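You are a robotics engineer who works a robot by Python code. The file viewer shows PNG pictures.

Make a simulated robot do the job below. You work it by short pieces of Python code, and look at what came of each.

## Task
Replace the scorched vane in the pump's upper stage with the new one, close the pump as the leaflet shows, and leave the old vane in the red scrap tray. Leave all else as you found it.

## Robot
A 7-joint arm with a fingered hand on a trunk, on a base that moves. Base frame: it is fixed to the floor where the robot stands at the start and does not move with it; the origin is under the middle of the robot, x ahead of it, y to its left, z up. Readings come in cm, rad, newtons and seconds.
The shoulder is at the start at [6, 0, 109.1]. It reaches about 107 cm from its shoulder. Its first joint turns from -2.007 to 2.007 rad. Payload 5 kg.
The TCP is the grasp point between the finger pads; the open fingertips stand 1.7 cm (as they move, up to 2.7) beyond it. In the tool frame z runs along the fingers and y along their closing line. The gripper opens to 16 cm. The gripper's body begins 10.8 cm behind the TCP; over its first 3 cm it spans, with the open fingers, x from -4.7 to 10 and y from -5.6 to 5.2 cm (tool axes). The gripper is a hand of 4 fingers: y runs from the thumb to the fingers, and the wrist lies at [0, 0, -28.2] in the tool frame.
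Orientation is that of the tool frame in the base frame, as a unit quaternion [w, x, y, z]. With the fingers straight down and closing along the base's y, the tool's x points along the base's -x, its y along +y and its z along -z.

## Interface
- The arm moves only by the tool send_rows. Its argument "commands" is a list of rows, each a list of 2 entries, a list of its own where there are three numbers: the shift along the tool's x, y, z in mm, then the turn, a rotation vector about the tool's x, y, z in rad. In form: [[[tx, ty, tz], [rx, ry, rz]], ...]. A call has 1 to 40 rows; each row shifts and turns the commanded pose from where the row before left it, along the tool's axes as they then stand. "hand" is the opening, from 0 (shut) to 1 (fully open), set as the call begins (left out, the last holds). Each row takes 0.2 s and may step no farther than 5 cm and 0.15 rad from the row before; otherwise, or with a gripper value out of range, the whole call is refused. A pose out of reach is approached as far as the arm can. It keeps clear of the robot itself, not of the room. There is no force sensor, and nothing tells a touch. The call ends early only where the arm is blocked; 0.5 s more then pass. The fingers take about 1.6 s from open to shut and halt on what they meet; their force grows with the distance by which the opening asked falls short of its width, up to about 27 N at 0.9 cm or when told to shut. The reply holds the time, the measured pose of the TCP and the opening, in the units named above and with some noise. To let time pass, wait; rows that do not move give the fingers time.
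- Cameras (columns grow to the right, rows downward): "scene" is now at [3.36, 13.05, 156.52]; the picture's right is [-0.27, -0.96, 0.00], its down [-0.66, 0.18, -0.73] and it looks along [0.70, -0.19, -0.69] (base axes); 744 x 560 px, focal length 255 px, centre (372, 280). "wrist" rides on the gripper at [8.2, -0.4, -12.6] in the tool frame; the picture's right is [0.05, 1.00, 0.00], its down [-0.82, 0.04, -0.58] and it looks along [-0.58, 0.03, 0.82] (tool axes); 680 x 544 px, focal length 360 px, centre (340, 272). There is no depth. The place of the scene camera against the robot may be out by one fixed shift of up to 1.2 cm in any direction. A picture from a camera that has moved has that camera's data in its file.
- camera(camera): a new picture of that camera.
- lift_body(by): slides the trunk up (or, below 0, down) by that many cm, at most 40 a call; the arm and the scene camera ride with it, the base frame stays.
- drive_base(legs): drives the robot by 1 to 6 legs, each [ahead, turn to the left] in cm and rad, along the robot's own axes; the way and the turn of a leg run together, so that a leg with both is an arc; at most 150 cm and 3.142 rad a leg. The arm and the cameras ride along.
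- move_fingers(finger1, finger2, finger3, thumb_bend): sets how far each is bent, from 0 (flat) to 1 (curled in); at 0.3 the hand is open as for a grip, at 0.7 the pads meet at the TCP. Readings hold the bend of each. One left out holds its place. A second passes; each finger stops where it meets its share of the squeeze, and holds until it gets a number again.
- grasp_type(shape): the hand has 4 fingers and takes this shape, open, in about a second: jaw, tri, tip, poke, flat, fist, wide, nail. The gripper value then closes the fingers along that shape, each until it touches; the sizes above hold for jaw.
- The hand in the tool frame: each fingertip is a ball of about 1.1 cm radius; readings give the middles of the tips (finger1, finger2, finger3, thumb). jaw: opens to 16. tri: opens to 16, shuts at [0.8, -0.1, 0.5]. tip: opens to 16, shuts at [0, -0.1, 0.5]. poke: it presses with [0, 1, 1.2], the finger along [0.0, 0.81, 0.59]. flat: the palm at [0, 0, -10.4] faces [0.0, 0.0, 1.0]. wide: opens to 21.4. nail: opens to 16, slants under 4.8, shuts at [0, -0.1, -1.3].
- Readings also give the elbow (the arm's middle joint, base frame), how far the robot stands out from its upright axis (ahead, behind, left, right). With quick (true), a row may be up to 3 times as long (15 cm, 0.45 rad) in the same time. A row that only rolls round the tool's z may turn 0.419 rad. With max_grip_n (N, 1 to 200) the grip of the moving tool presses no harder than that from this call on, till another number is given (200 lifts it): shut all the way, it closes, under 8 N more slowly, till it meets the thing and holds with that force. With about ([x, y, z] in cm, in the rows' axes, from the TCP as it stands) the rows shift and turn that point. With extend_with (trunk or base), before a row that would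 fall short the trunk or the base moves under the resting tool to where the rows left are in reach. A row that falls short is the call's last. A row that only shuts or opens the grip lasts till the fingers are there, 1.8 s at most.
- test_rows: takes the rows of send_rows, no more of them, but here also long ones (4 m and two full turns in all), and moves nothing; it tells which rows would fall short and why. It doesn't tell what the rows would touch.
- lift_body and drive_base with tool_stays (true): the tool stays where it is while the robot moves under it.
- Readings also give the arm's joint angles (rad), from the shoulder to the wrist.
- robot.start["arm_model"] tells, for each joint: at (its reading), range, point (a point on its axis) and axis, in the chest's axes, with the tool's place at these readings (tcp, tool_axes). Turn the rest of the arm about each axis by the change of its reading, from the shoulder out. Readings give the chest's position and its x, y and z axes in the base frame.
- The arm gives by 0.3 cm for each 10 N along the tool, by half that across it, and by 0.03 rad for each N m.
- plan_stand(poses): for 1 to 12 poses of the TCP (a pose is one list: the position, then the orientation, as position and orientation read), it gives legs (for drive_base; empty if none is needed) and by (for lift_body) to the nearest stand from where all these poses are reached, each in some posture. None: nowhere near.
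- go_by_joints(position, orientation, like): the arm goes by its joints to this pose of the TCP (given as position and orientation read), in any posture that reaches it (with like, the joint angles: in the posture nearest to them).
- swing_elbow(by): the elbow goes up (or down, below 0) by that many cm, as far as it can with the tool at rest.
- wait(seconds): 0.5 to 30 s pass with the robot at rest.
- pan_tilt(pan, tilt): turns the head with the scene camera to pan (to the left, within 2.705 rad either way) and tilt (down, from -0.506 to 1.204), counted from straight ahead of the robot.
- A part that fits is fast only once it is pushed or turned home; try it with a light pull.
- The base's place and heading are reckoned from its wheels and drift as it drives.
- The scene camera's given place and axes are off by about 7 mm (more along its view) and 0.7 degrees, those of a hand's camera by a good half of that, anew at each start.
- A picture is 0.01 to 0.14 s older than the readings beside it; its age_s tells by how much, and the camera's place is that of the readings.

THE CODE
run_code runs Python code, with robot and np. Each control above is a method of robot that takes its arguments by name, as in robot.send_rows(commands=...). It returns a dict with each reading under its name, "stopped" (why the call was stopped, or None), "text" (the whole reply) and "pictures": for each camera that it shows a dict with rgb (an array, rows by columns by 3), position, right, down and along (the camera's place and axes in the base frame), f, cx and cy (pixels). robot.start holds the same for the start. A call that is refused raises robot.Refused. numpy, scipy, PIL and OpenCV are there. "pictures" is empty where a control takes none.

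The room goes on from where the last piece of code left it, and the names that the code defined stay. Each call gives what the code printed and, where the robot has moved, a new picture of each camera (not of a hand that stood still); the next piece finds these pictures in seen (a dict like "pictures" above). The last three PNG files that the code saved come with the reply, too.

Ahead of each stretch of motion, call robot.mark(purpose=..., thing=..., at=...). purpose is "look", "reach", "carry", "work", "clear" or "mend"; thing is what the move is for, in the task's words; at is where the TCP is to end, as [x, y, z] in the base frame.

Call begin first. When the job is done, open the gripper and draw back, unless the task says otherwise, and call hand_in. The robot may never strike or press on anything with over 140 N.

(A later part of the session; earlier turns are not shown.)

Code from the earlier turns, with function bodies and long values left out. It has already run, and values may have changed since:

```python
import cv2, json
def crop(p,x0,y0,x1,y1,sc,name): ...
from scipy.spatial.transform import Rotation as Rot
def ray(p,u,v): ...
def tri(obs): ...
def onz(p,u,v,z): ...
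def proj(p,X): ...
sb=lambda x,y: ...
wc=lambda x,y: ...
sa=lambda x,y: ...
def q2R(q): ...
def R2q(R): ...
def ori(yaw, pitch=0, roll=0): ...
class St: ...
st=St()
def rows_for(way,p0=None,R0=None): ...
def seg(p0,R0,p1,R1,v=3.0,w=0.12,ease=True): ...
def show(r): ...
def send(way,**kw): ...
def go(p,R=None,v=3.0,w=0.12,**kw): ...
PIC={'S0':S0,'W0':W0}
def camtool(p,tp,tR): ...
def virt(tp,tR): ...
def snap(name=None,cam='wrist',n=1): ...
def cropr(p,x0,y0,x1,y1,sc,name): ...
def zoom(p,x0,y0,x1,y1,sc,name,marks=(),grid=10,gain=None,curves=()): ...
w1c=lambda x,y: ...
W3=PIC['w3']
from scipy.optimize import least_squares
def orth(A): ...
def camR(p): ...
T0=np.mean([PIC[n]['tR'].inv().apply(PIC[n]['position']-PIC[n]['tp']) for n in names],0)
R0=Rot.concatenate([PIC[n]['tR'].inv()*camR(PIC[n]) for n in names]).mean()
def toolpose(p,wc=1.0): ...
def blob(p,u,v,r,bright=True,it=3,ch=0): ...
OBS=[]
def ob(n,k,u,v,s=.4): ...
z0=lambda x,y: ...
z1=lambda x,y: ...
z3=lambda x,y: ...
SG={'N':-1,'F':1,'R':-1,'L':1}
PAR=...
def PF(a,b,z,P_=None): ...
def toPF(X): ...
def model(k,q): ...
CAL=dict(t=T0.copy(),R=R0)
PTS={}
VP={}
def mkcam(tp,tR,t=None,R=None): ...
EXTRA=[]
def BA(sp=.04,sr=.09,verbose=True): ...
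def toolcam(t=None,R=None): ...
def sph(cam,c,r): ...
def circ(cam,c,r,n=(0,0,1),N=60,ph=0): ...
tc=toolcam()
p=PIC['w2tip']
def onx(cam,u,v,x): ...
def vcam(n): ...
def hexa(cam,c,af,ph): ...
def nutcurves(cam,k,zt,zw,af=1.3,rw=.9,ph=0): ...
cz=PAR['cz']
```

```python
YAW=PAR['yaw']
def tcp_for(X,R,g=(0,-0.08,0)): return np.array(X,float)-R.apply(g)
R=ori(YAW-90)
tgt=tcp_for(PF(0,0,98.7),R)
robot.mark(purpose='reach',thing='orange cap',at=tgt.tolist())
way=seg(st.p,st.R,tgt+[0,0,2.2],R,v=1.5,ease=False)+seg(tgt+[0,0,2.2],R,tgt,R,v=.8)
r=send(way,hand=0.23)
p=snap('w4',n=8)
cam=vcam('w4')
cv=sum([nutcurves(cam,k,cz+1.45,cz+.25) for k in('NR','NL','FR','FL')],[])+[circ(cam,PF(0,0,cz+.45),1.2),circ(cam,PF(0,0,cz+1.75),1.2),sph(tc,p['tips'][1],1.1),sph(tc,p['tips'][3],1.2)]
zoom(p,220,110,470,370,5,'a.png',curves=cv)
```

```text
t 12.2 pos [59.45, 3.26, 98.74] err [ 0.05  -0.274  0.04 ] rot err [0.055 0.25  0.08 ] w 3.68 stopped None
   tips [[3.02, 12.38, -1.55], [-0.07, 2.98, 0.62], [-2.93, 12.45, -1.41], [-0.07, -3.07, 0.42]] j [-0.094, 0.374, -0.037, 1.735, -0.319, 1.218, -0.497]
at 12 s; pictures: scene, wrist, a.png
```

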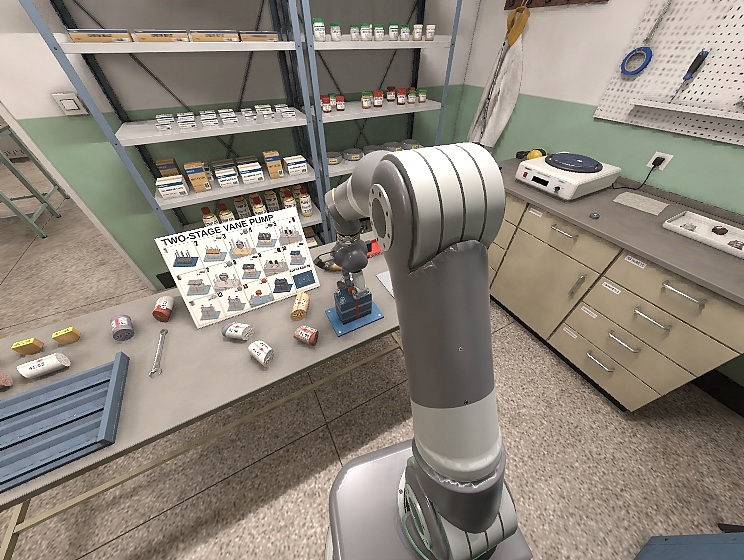

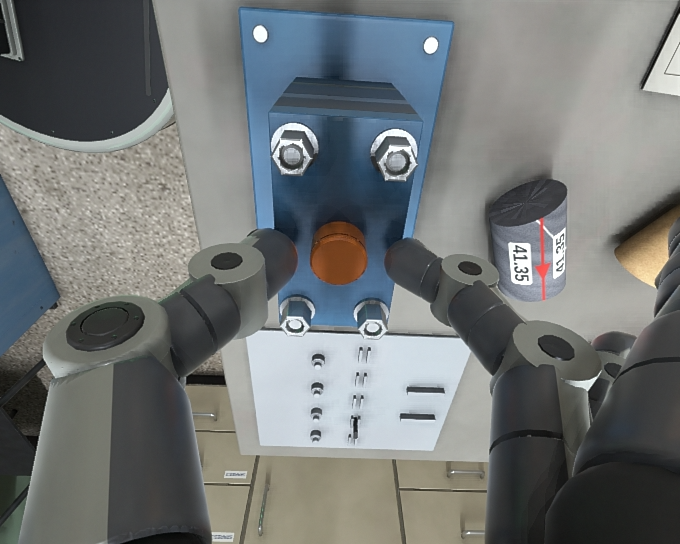

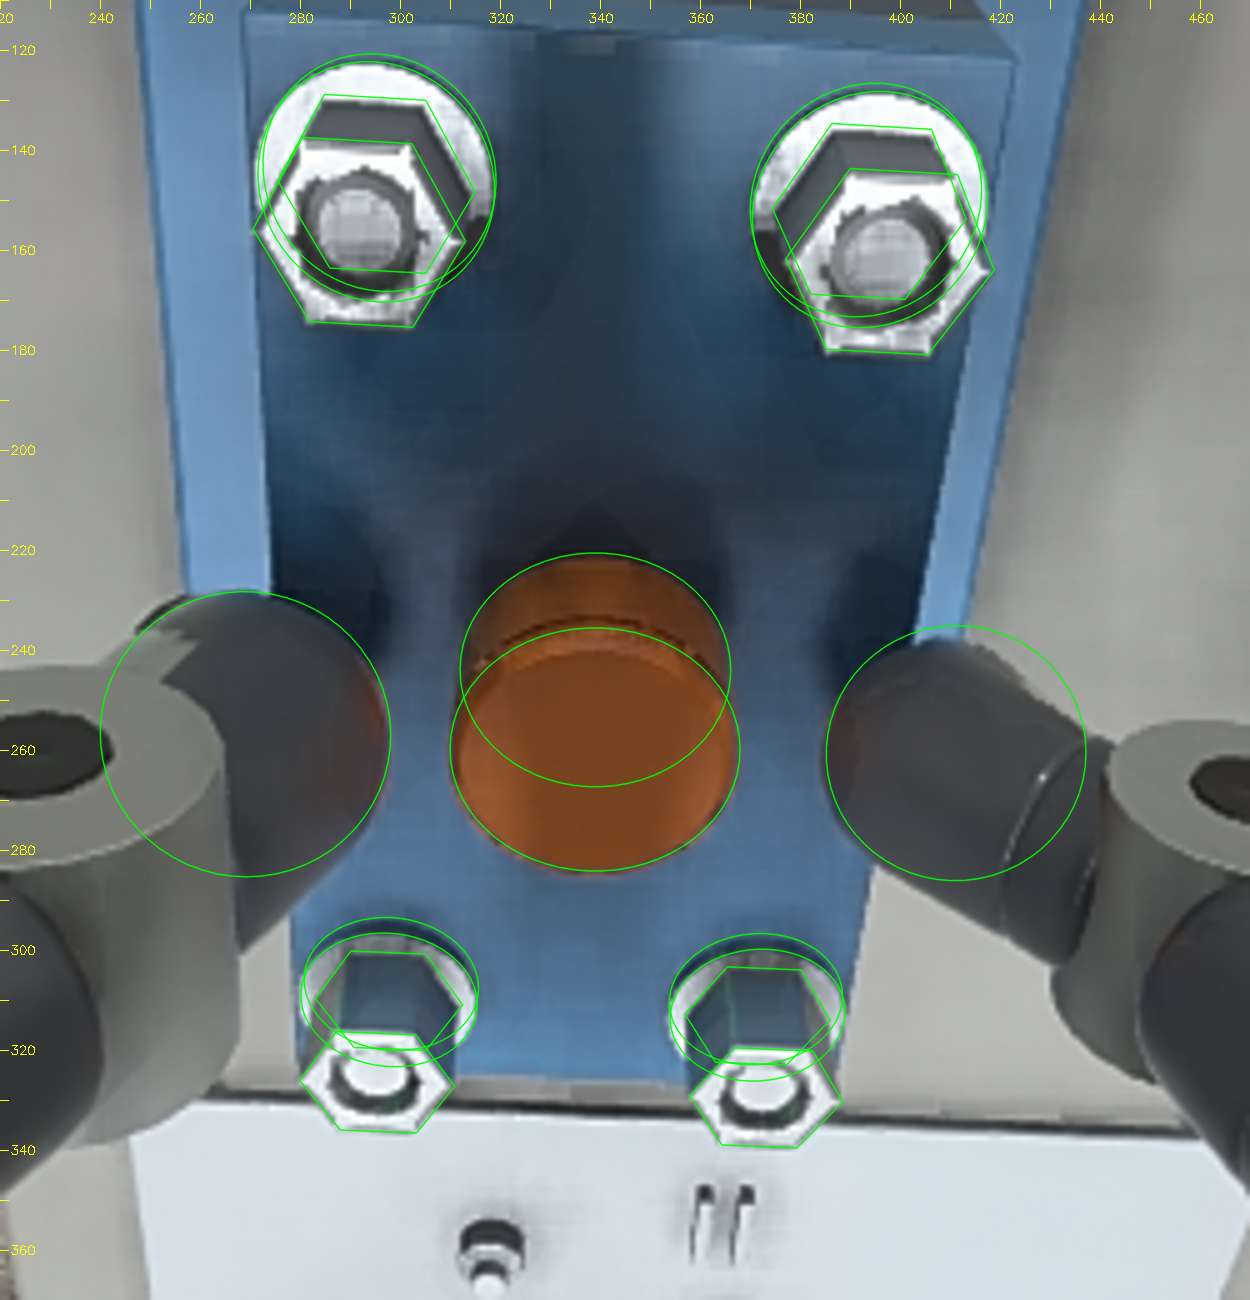

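```python
from scipy.ndimage import map_coordinates, gaussian_filter
def edge_search(img,P2,N2,rng=3.0,step=.25):
    # strongest colour step along the normals; returns offset and strength
    s=np.arange(-rng-.75,rng+.76,step)
    pts=P2[:,None,:]+s[None,:,None]*N2[:,None,:]
    T2=np.c_[-N2[:,1],N2[:,0]]
    v=0
    for o in(-1,0,1):
        q=pts+o*T2[:,None,:]
        v=v+np.stack([map_coordinates(img[...,c],[q[...,1]-.5,q[...,0]-.5],order=1,mode='nearest') for c in range(3)],-1)/3
    g=np.linalg.norm(v[:,6:]-v[:,:-6],axis=-1); ss=s[3:-3]
    i=g.argmax(1); off=np.zeros(len(i))
    for j,k in enumerate(i):
        lo,hi=max(0,k-4),min(len(ss),k+5); w=np.clip(g[j,lo:hi]-.6*g[j,k],0,None); off[j]=(w*ss[lo:hi]).sum()/max(w.sum(),1e-9)
    return off,g.max(1)
def line_pts(A,B,n): 
    t=((np.arange(n)+.5)/n)[:,None]; A=np.array(A);B=np.array(B); d=(B-A)/np.linalg.norm(B-A)
    return A+(B-A)*t,np.tile(d,(n,1))
def circ_pts(c,r,n):
    a=(np.arange(n)*2*np.pi/n)[:,None]
    return np.array(c)+r*np.c_[np.cos(a),np.sin(a),0*a],np.c_[-np.sin(a),np.cos(a),0*a]
def rect_pts(fn,a,b,z,n=14):
    C=[fn(-a,-b,z),fn(a,-b,z),fn(a,b,z),fn(-a,b,z)]
    L=[line_pts(C[i],C[(i+1)%4],n) for i in range(4)]
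    return np.vstack([l[0] for l in L]),np.vstack([l[1] for l in L])
def BF(a,b,z): return PF(a,b,z,dict(px=PAR['Bx'],py=PAR['By'],yaw=PAR['yaw']))
def hidden_box(cam,X,a,b,z0,z1):
    o=toPF(cam['position']); Y=np.array([toPF(x) for x in X]); d=Y-o
    lo=np.array([-a,-b,z0]);hi=np.array([a,b,z1])
    t1=(lo-o)/d;t2=(hi-o)/d; tn=np.minimum(t1,t2).max(1); tf=np.maximum(t1,t2).min(1)
    return (tn<tf)&(tn<.97)
def handmask(p):
    # rough capsules of the fingers, from the tip readings
    m=np.zeros((544,680),np.uint8); T=p['tips']; tc=toolcam()
    for i,t in enumerate(T):
        sg=-1 if i==3 else 1; y=abs(t[1])
        J=[t,[t[0],sg*(y*.68+2.7),t[2]-2.3],[t[0],sg*(y*.4+5.1),-5.6],[t[0],sg*4.2,-10]]
        for j in range(3):
            for s in np.linspace(0,1,6):
                c=np.array(J[j])*(1-s)+np.array(J[j+1])*s; rr=1.45+.5*min(1,j+s)+(.35 if i==3 else 0)*min(1,j+s)
                if (c-tc['position'])@tc['along']>rr+1.2: cv2.fillConvexPoly(m,np.clip(sph(tc,c,rr),-3000,3000).astype(np.int32),1)
    return m
TOPZ=[None]
def model_edges():
    q=PAR; tz=TOPZ[0] or q['cz']
    L=[rect_pts(PF,q['ca'],q['cb'],tz,18),rect_pts(PF,q['pa'],q['pb'],q['pz'],14)]+[circ_pts(PF(a*q['ba'],b*q['bb'],q['bz']),.42,10) for a in(-1,1) for b in(-1,1)]
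    L.append(rect_pts(BF,q['Ba'],q['Bb'],q['Bz'],10))
    return np.vstack([l[0] for l in L]),np.vstack([l[1] for l in L])
def track(n,sp=.12,sr=.2,edges=None,dbg=None,quiet=False):
    p=PIC[n]; tp0,tR0=toolpose(p,.5); img=p['rgb'].astype(float); X,D=edges or model_edges(); hm=handmask(p)
    x=np.zeros(6); pose=lambda x:(tp0+x[:3],Rot.from_rotvec(np.radians(x[3:]))*tR0)
    for rng in(4,2.5,1.5):
        cam=mkcam(*pose(x)); U=proj(cam,X); T=proj(cam,X+.01*D)-U; T/=np.linalg.norm(T,axis=1)[:,None]; N=np.c_[-T[:,1],T[:,0]]
        ok=(U[:,0]>6)&(U[:,0]<674)&(U[:,1]>6)&(U[:,1]<538)&((X-cam['position'])@cam['along']>3)
        tz=TOPZ[0] or PAR['cz']
        ok&=~(hidden_box(cam,X,PAR['ca']+.15,PAR['cb']+.15,PAR['pz'],tz)&(X[:,2]<tz-.5))
        for a in(-1,1):
            for b in(-1,1):
                for h in(.3,.9,1.5):
                    c=PF(a*PAR['sa'],b*PAR['sb'],PAR['cz']+h); cu=proj(cam,c); ok&=np.linalg.norm(U-cu,axis=1)>(.85*360/((c-cam['position'])@cam['along']))
        ok[ok]&=hm[U[ok,1].astype(int),U[ok,0].astype(int)]==0
        off,g=edge_search(img,U[ok],N[ok],rng); k=g>14
        Xo,No,Uo=X[ok][k],N[ok][k],(U[ok]+N[ok]*off[:,None])[k]
        f=lambda x:np.r_[((proj(mkcam(*pose(x)),Xo)-Uo)*No).sum(1)/.7,x[:3]/sp,x[3:]/sr]
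        s=least_squares(f,x,loss='cauchy',f_scale=1.2); x=s.x
    e=s.fun[:-6]*.7; VP[n]=pose(x); tp,tR=VP[n]
    if not quiet: print(n,'pts',len(e),'med|e| %.2f'%np.median(np.abs(e)),'true-cmd',tp-p['cp'],np.degrees((tR*p['cR'].inv()).as_rotvec()),'| true-read',tp-p['tp'],'| PF',toPF(tp))
    if dbg: zoom(p,0,0,680,544,2,dbg,marks=Uo,grid=0)
    return VP[n]
for n in('w1','w3'): track(n)
track('w4',dbg='a.png')
for n in ('w1','w3','w4'):
    p=PIC[n]; Rc=camR(p)*R0.inv(); print(n,'camera-derived - true',p['position']-VP[n][1].apply(T0)-VP[n][0],np.degrees((Rc*VP[n][1].inv()).as_rotvec()),np.degrees((p['tR']*VP[n][1].inv()).as_rotvec()))
```

```text
w1 pts 145 med|e| 0.23 true-cmd [-0.006  0.039  0.002] [-0.339 -0.12  -0.121] | true-read [0.044 0.049 0.002] | PF [ -4.437  -0.05  107.002]
w3 pts 156 med|e| 0.55 true-cmd [ 0.072 -0.003  0.004] [ 0.004 -0.031  0.089] | true-read [-0.018  0.057 -0.046] | PF [  0.869  -0.003 104.004]
w4 pts 128 med|e| 0.50 true-cmd [ 0.094 -0.052  0.082] [ 0.002  0.17  -0.019] | true-read [0.044 0.222 0.042] | PF [ 0.161 -0.071 98.782]
w1 camera-derived - true [ 0.065 -0.01   0.131] [ 0.053 -0.017 -0.037] [-0.002  0.081  0.092]
w3 camera-derived - true [0.095 0.02  0.046] [-0.015  0.129  0.059] [-0.004  0.031 -0.015]
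w4 camera-derived - true [0.092 0.035 0.091] [-0.027 -0.023  0.035] [0.053 0.081 0.099]
at 12 s; pictures: a.png
```

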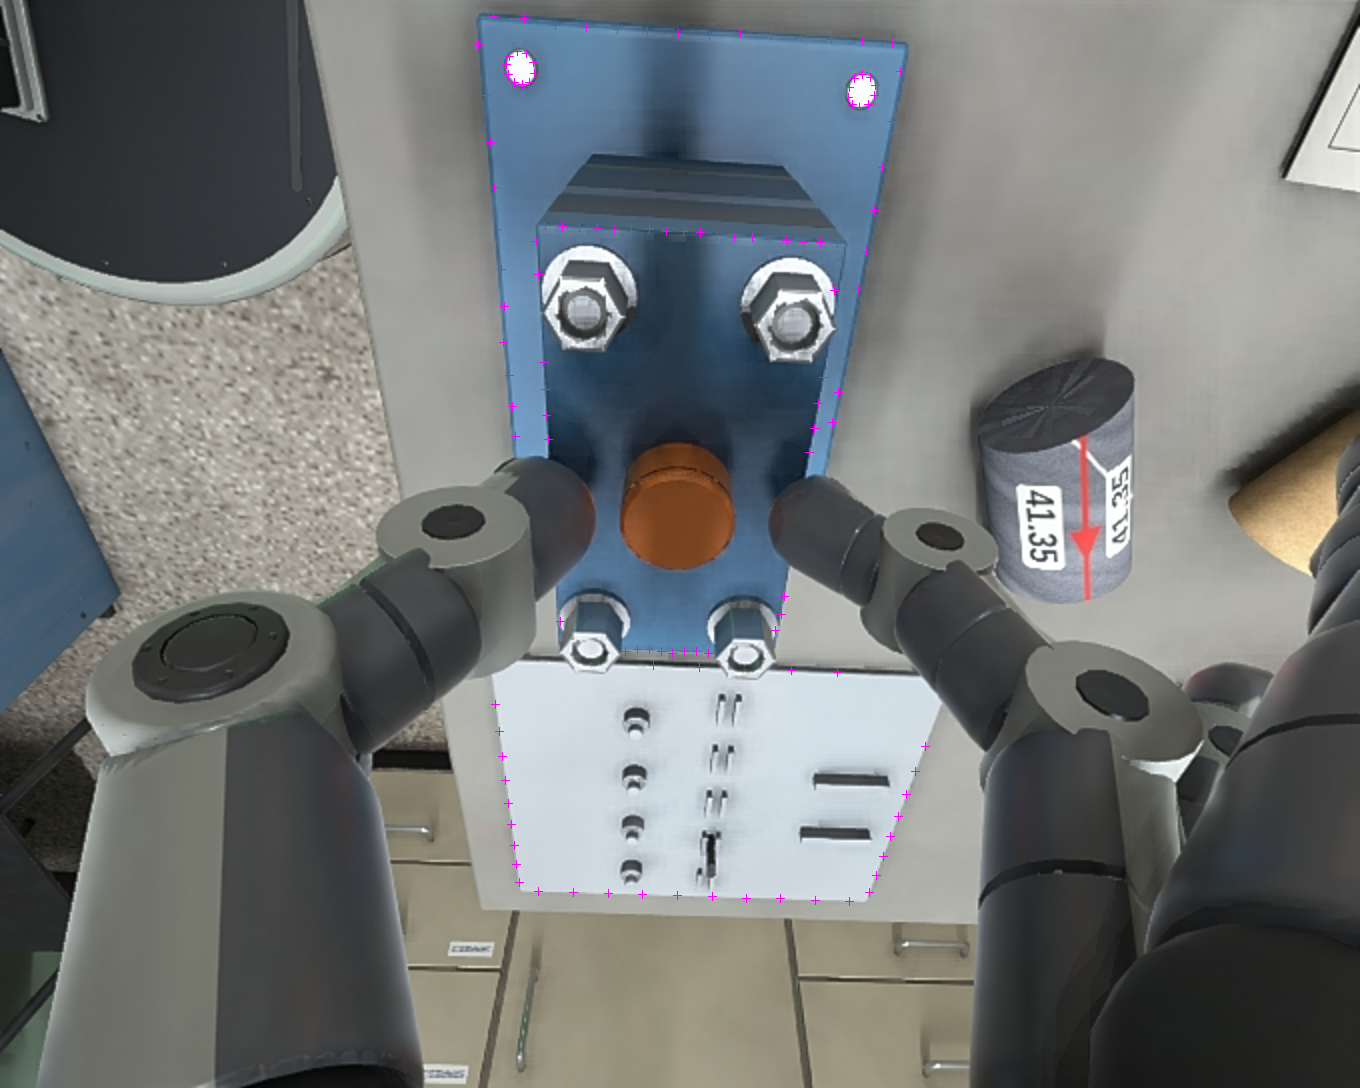

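```python
def grip(hand,**kw): return send([(st.p.copy(),st.R)],hand=hand,**kw)
r=grip(0,max_grip_n=14)
p=snap('w5',n=8); track('w5'); cam=vcam('w5')
cv=[circ(cam,PF(0,0,cz+.45),1.2),circ(cam,PF(0,0,cz+1.75),1.2),sph(tc,p['tips'][1],1.1),sph(tc,p['tips'][3],1.2)]
zoom(p,220,190,470,340,5,'a.png',curves=cv,gain=.7)
```

```text
t 14.1 pos [59.45, 3.22, 98.73] err [ 0.05  -0.314  0.03 ] rot err [-0.017  0.161  0.08 ] w 2.08 stopped None
   tips [[3.0, 10.68, -0.24], [0.0, 1.81, 0.62], [-2.97, 10.58, -0.1], [-0.02, -2.27, 0.3]] j [-0.093, 0.374, -0.037, 1.737, -0.318, 1.216, -0.496]
w5 pts 122 med|e| 0.43 true-cmd [ 0.11  -0.08   0.116] [ 0.064  0.199 -0.021] | true-read [0.06  0.234 0.086] | PF [ 0.171 -0.102 98.816]
at 14 s; pictures: scene, wrist, a.png
```

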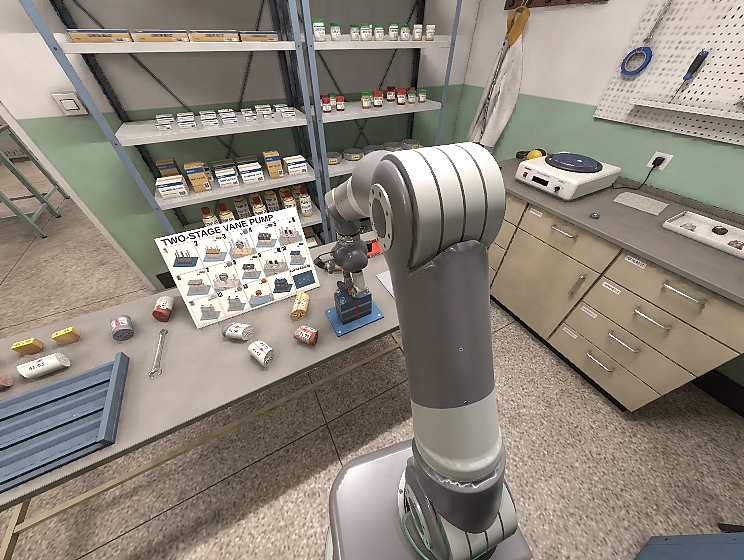

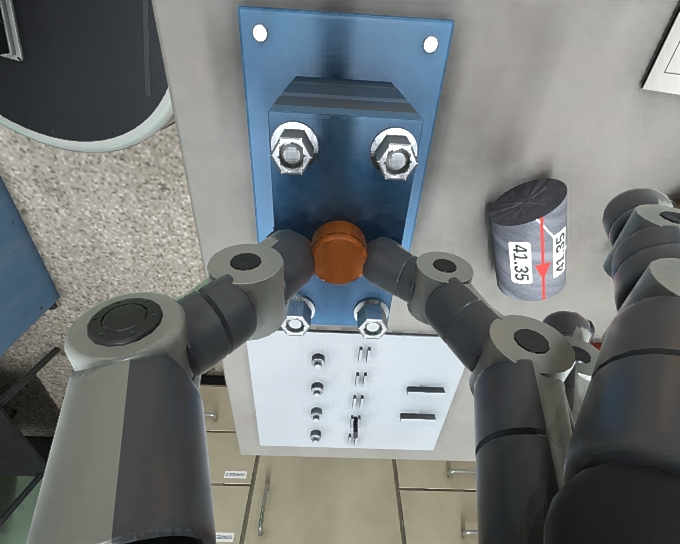

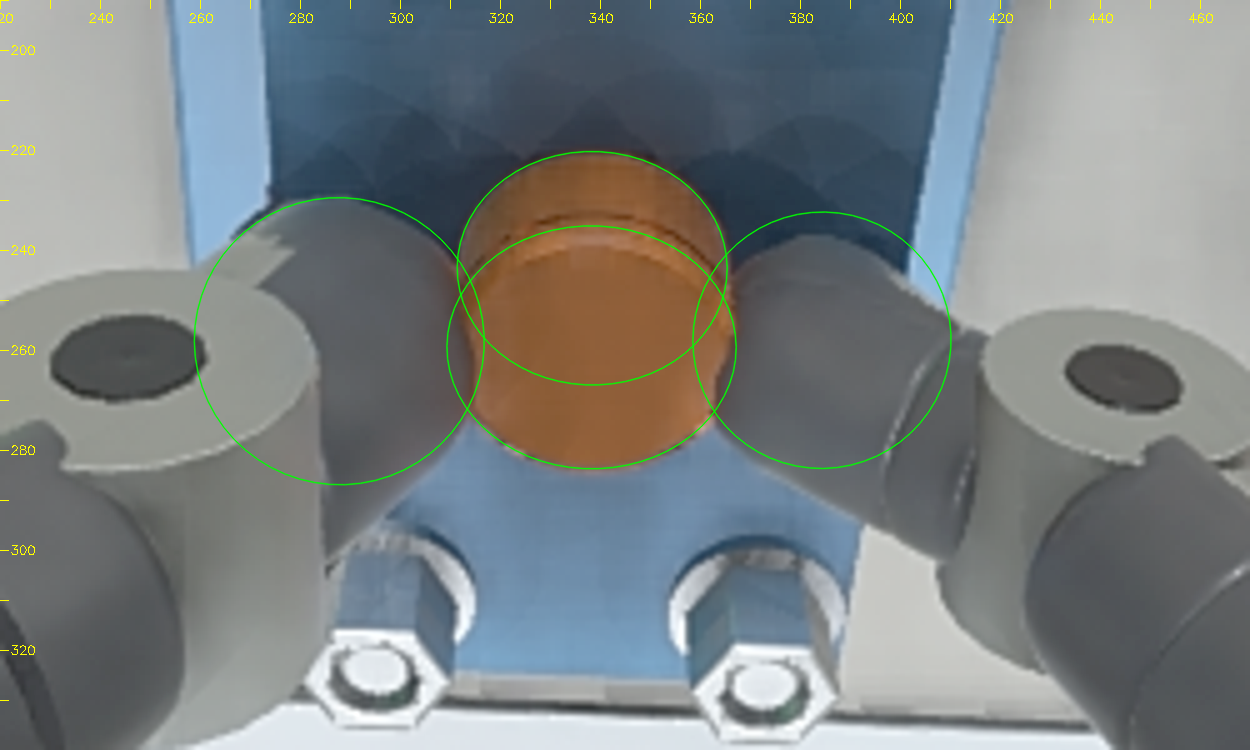

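```python
robot.mark(purpose='work',thing='orange cap',at=(st.p+[0,0,2.5]).tolist())
p0=st.p.copy()
r=send([(p0+[0,0,h],st.R) for h in(.15,.35,.6,.9,1.3,1.8,2.4)])
p=snap('w6',n=8); track('w6'); cam=vcam('w6')
cv=[circ(cam,PF(0,0,cz+.45),1.2),circ(cam,PF(0,0,cz+1.75),1.2)]
zoom(p,220,150,470,340,5,'a.png',curves=cv,gain=.7)
```

```text
t 15.8 pos [59.37, 3.51, 101.17] err [-0.03  -0.024  0.07 ] rot err [-0.017  0.161  0.08 ] w 2.08 stopped None
   tips [[3.04, 9.57, 0.49], [0.0, 1.81, 0.62], [-3.05, 9.49, 0.48], [-0.02, -2.27, 0.3]] j [-0.094, 0.349, -0.038, 1.705, -0.342, 1.283, -0.518]
w6 pts 126 med|e| 0.56 true-cmd [ 0.102 -0.031  0.117] [0.003 0.034 0.027] | true-read [ 0.133 -0.007  0.047] | PF [  0.174  -0.051 101.217]
at 16 s; pictures: scene, wrist, a.png
```

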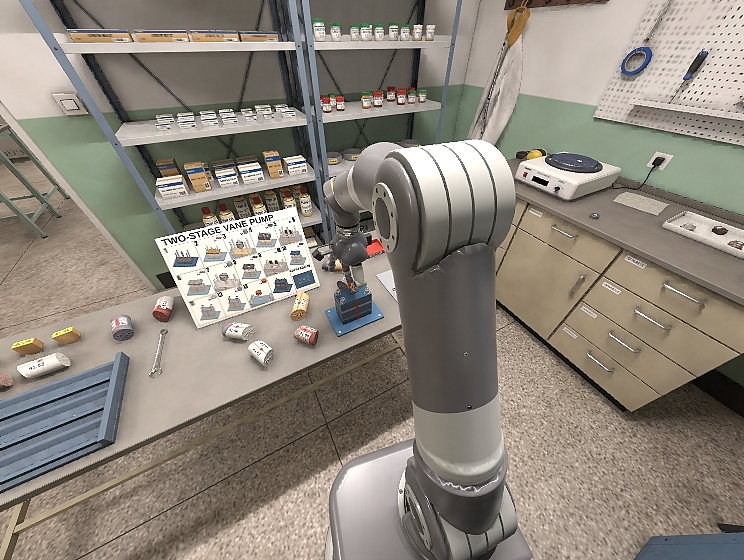

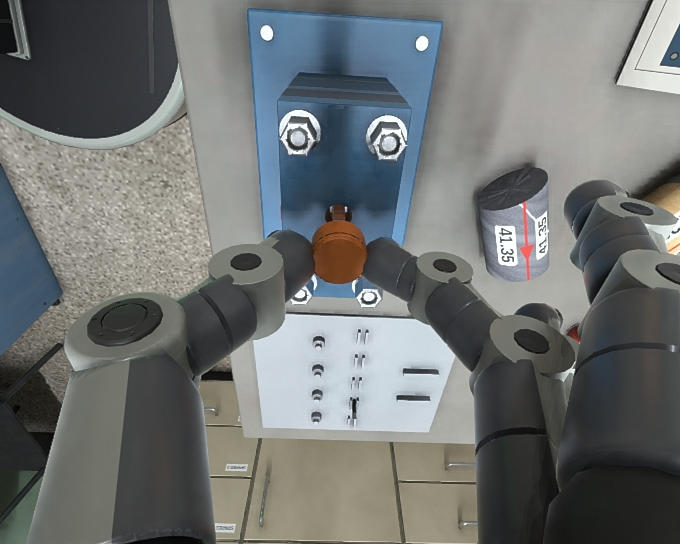

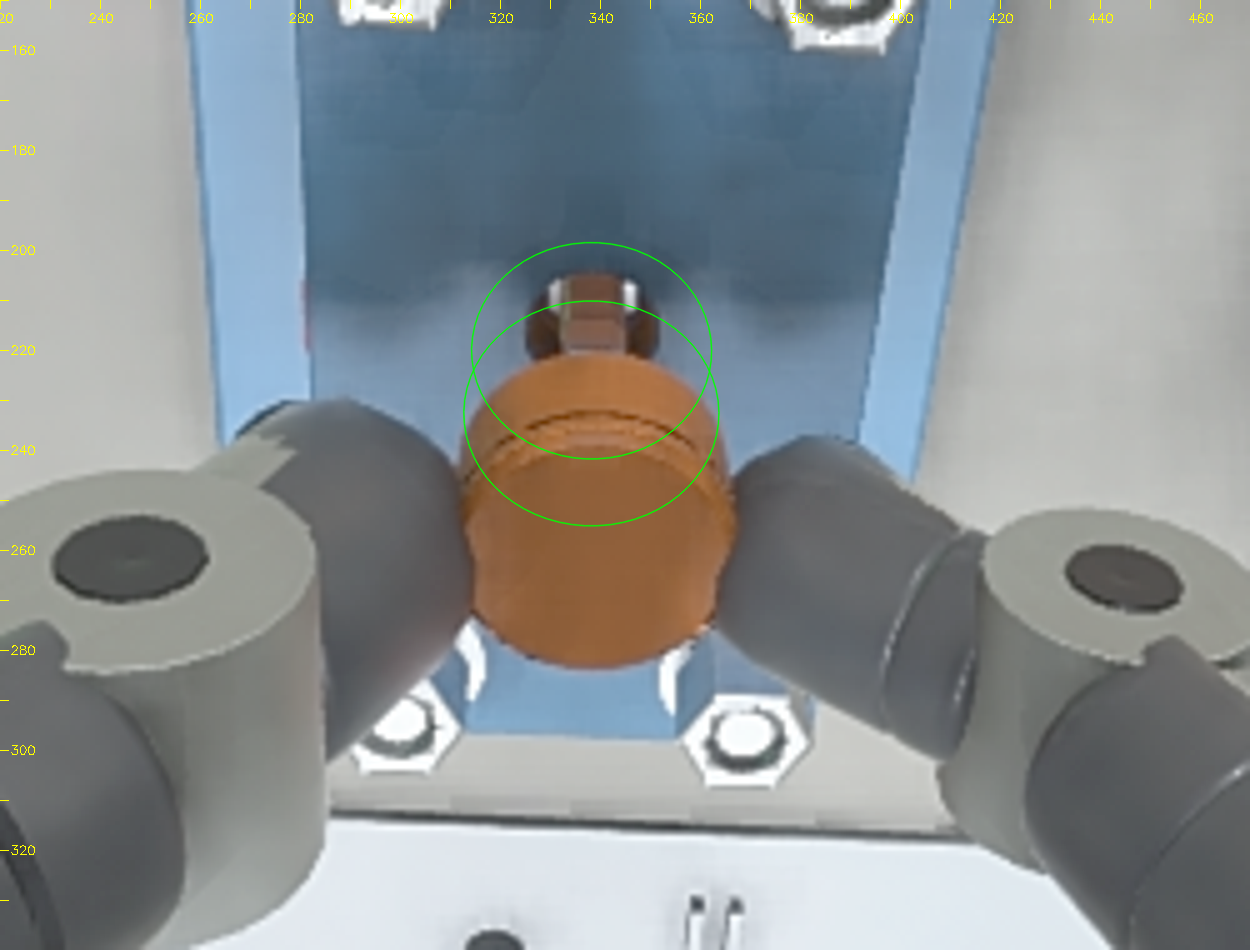

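```python
st.yaw=-90.0; st.roll=0.0; st.pitch=0.0     # yaw relative to the pump, unwrapped
def O(yaw,roll=0.0,pitch=0.0): return ori(YAW+yaw,pitch,roll)
def curve(pts,rad=3.0):
    pts=[np.array(p,float) for p in pts]; out=[pts[0]]
    for i in range(1,len(pts)-1):
        a,b,c=pts[i-1],pts[i],pts[i+1]
        ra=min(rad,np.linalg.norm(b-a)*(1 if i==1 else .5)*.9); rc=min(rad,np.linalg.norm(c-b)*(1 if i==len(pts)-2 else .5)*.9)
        A=b+(a-b)/np.linalg.norm(a-b)*ra; C=b+(c-b)/np.linalg.norm(c-b)*rc
        for t in np.linspace(0,1,12): out.append((1-t)**2*A+2*t*(1-t)*b+t*t*C)
    out.append(pts[-1]); out=np.array(out)
    s=np.r_[0,np.cumsum(np.linalg.norm(np.diff(out,axis=0),axis=1))]
    return out,s
def plan(pts,yaw=None,roll=None,pitch=None,v=3.0,w=8.2,rad=3.0,turn=(0,1),e=.75):
    yaw=st.yaw if yaw is None else yaw; roll=st.roll if roll is None else roll; pitch=st.pitch if pitch is None else pitch
    C,s=curve([st.p]+list(pts),rad); L=s[-1]
    a0=np.array([st.yaw,st.roll,st.pitch]); da=np.array([yaw,roll,pitch])-a0
    for n in range(1,200):
        t=np.arange(n+1)/n; u=(1-e)*t+e*(3*t**2-2*t**3) if n>2 else t
        k=np.clip((t-turn[0])/(turn[1]-turn[0]),0,1); k=.75*k+.25*(3*k**2-2*k**3)
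        if np.diff(u).max()*L<=v and np.diff(k).max()*np.linalg.norm(da)<=w: break
    way=[(np.array([np.interp(x*L,s,C[:,j]) for j in range(3)]),O(*(a0+da*y))) for x,y in zip(u[1:],k[1:])]
    return way,(yaw,roll,pitch)
def move(pts,yaw=None,roll=None,pitch=None,v=3.0,w=8.2,rad=3.0,turn=(0,1),e=.75,**kw):
    way,a=plan(pts,yaw,roll,pitch,v,w,rad,turn,e)
    r=send(way[:40],**kw)
    if len(way)>40 and not r['stopped']: r=send(way[40:])
    st.yaw,st.roll,st.pitch=a
    return r
CAPPOS=(-5.8,-18.2); CAPYAW=-212
robot.mark(purpose='carry',thing='orange cap',at=PF(*CAPPOS,88.3).tolist())
r=move([st.p+[0,0,2.5],PF(-4.5,-15,103),PF(*CAPPOS,95),PF(*CAPPOS,90.0)],yaw=CAPYAW,turn=(0,.85))
p=snap('w7',n=8); track('w7',dbg='a.png')
```

```text
t 20.3 pos [57.42, -15.55, 90.04] err [-0.045 -0.056  0.04 ] rot err [-0.093  0.133  0.204] w 2.09 stopped None
   tips [[3.04, 9.57, 0.49], [0.0, 1.81, 0.62], [-3.05, 9.49, 0.48], [-0.02, -2.27, 0.3]] j [-0.063, 0.532, -0.45, 1.806, 0.016, 1.021, 1.121]
w7 pts 18 med|e| 0.25 true-cmd [-0.002 -0.063  0.017] [-0.08   0.225  0.11 ] | true-read [ 0.043 -0.007 -0.023] | PF [ -5.815 -18.261  90.017]
at 20 s; pictures: scene, wrist, a.png
```

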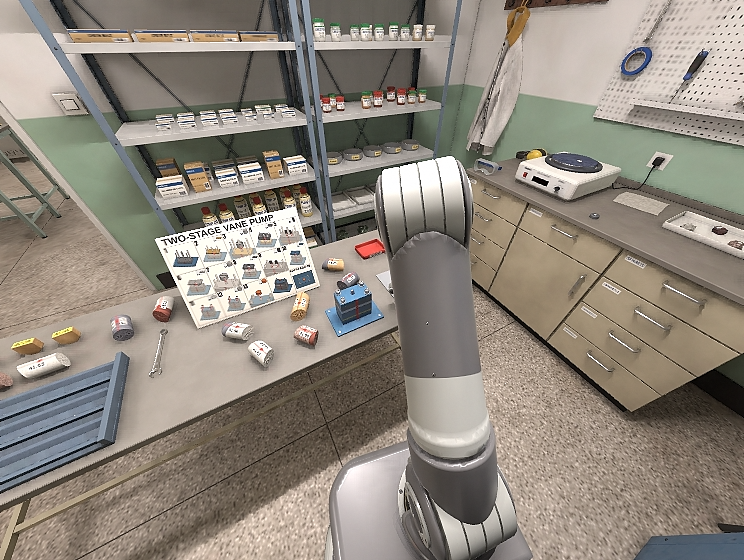

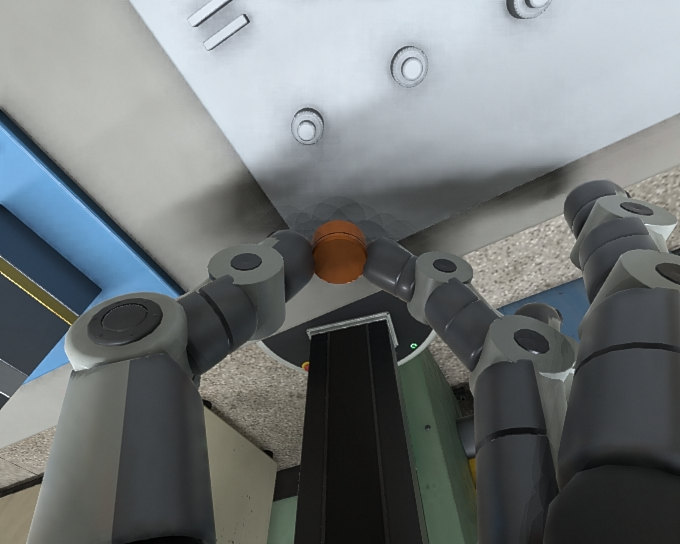

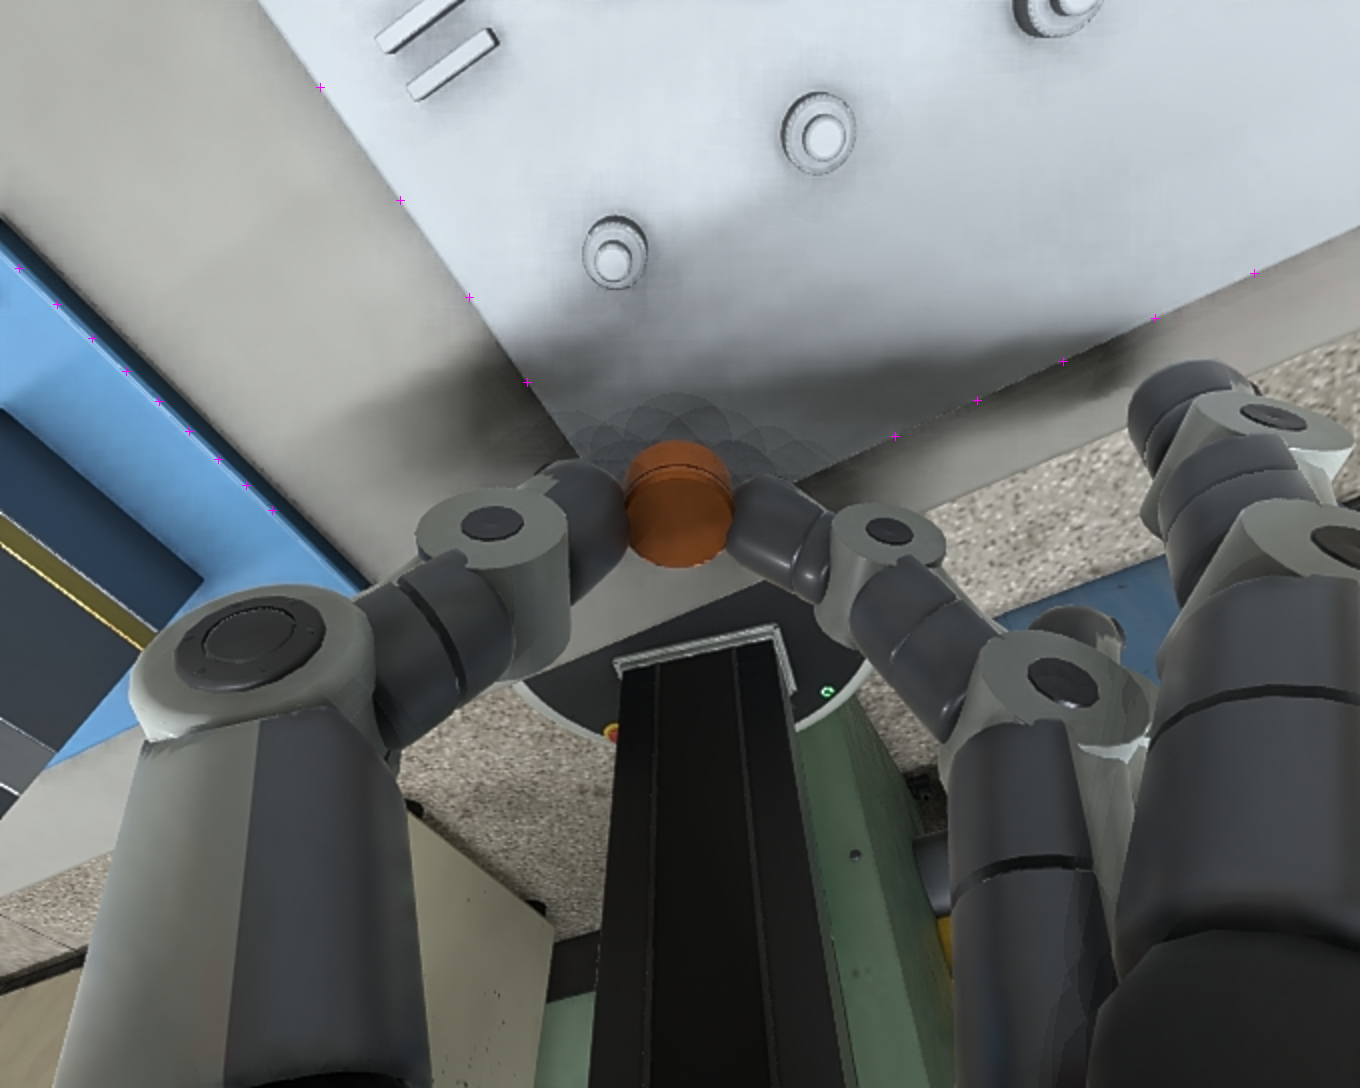

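```python
r=move([PF(*CAPPOS,88.2)],v=.5)
p=snap('w8',n=8); track('w8'); cam=vcam('w8')
def flick(pa,pb,box,sc,name):
    a=cv2.cvtColor(pa['rgb'],cv2.COLOR_RGB2GRAY).astype(float); b=cv2.cvtColor(pb['rgb'],cv2.COLOR_RGB2GRAY).astype(float)
    im=np.stack([a,b,b],-1).clip(0,255).astype(np.uint8); zoom(im,*box,sc,name,gain=.6)
flick(PIC['w7'],p,(200,190,480,330),5,'a.png')
zoom(p,200,170,480,330,5,'b.png',gain=.7)
```

```text
t 21.4 pos [57.42, -15.52, 88.36] err [-0.045 -0.026  0.16 ] rot err [-0.093  0.133  0.204] w 2.09 stopped None
   tips [[3.04, 9.57, 0.49], [0.0, 1.81, 0.62], [-3.05, 9.49, 0.48], [-0.02, -2.27, 0.3]] j [-0.054, 0.56, -0.44, 1.812, 0.045, 0.981, 1.121]
w8 pts 14 med|e| 0.11 true-cmd [ 0.076 -0.086  0.09 ] [-0.013  0.199  0.152] | true-read [ 0.122 -0.061 -0.07 ] | PF [ -5.744 -18.301  88.29 ]
at 21 s; pictures: scene, wrist, a.png, b.png
```

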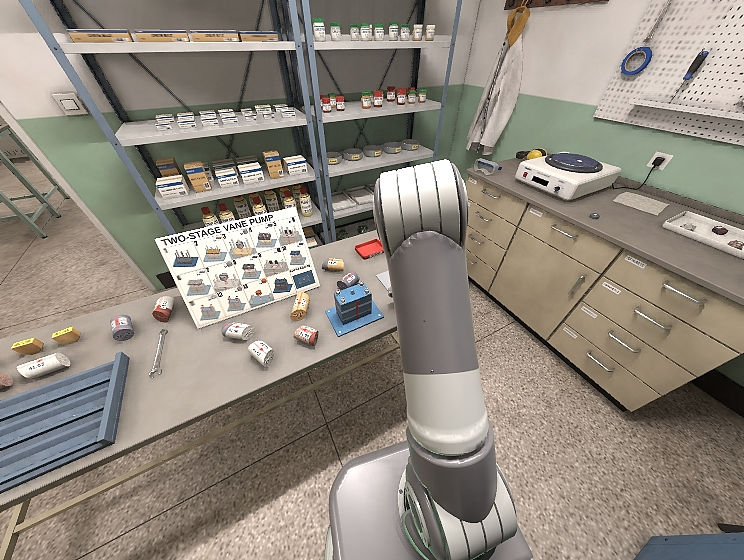

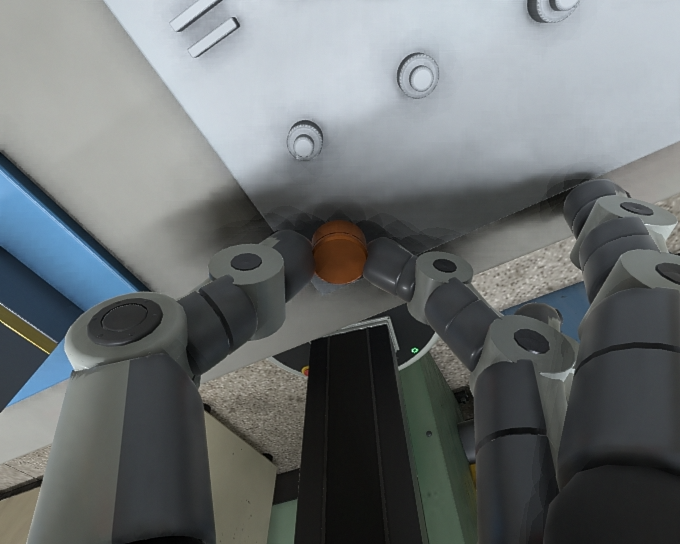

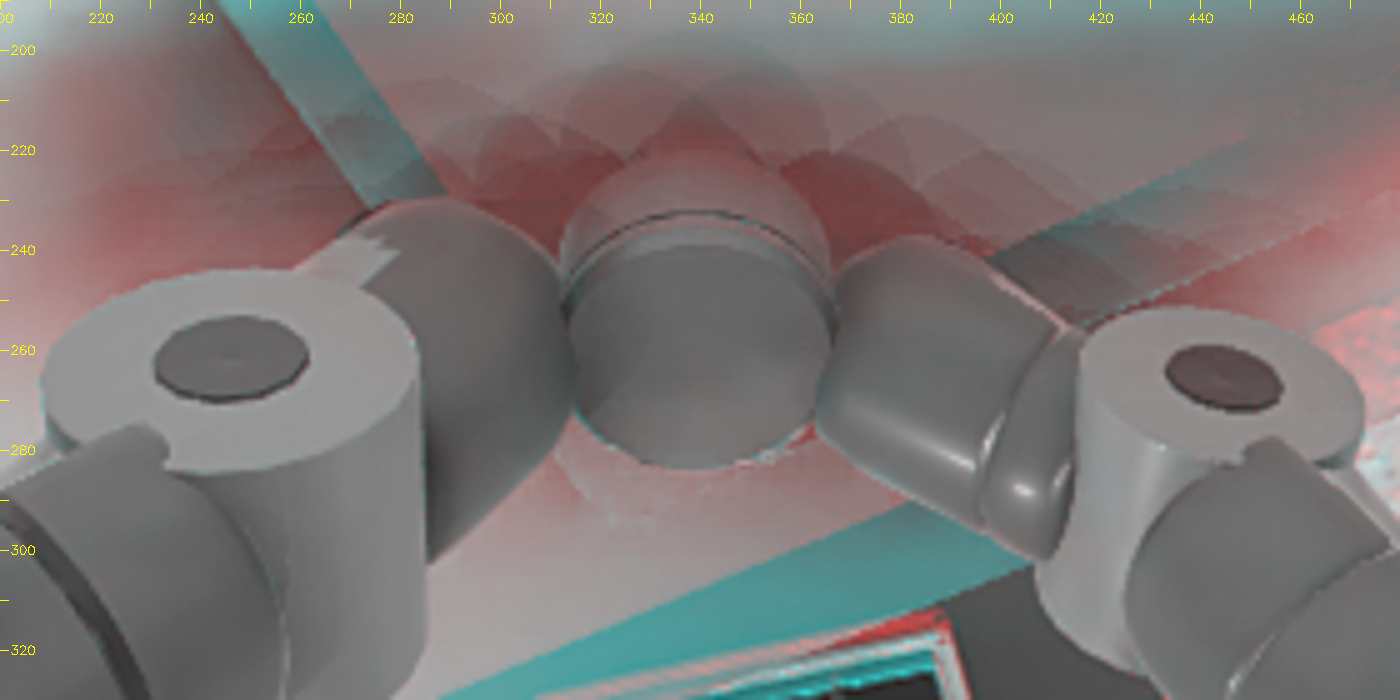

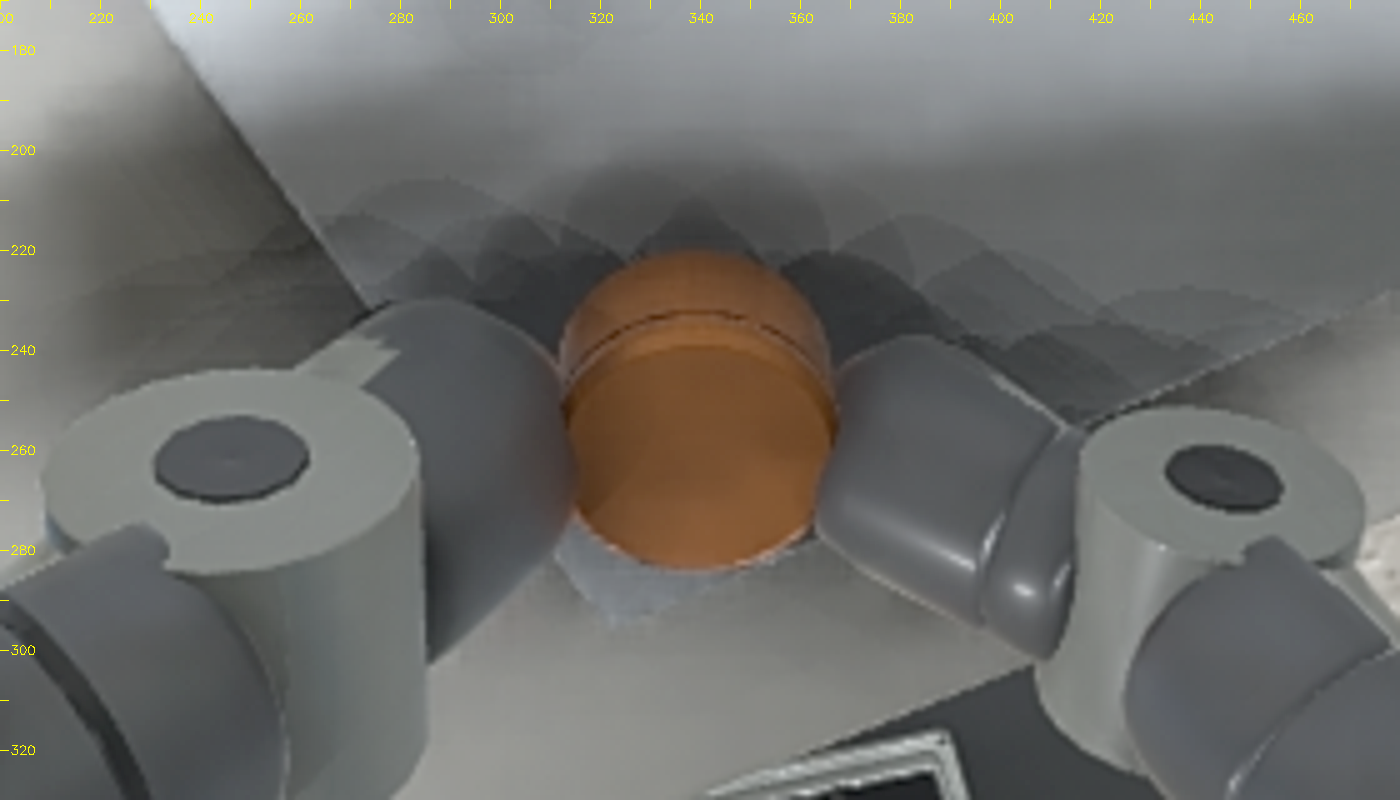

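```python
r=move([PF(*CAPPOS,87.98)],v=.5)
p=snap('w9',n=8); track('w9')
def camder(p):
    Rc=camR(p)*R0.inv(); return p['position']-Rc.apply(T0)-p['cp'],np.degrees((Rc*p['cR'].inv()).as_rotvec())
for n in('w3','w4','w5','w6','w7','w8','w9'): print(n,camder(PIC[n]))
flick(PIC['w8'],p,(200,190,480,330),5,'a.png')
flick(PIC['w8'],p,(160,0,480,170),5,'b.png')
```

```text
t 21.8 pos [57.41, -15.51, 88.34] err [-0.055 -0.016  0.36 ] rot err [0.    0.    0.204] w 2.11 stopped None
   tips [[3.04, 9.57, 0.49], [0.0, 1.81, 0.62], [-3.05, 9.49, 0.48], [0.0, -2.15, 0.28]] j [-0.054, 0.56, -0.438, 1.813, 0.049, 0.977, 1.119]
w9 pts 13 med|e| 0.19 true-cmd [ 0.066 -0.065  0.275] [0.005 0.053 0.18 ] | true-read [ 0.121 -0.049 -0.085] | PF [ -5.749 -18.278  88.255]
w3 (array([0.147, 0.016, 0.047]), array([-0.011,  0.098,  0.148]))
w4 (array([ 0.196, -0.022,  0.177]), array([-0.025,  0.147,  0.016]))
w5 (array([ 0.196, -0.061,  0.169]), array([-0.018,  0.083, -0.015]))
w6 (array([0.16 , 0.028, 0.226]), array([0.019, 0.04 , 0.022]))
w7 (array([-0.006, -0.226,  0.187]), array([0.055, 0.259, 0.197]))
w8 (array([ 0.134, -0.176,  0.048]), array([0.016, 0.352, 0.208]))
w9 (array([ 0.015, -0.172,  0.415]), array([-0.003,  0.116,  0.218]))
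at 22 s; pictures: scene, wrist, a.png, b.png
```

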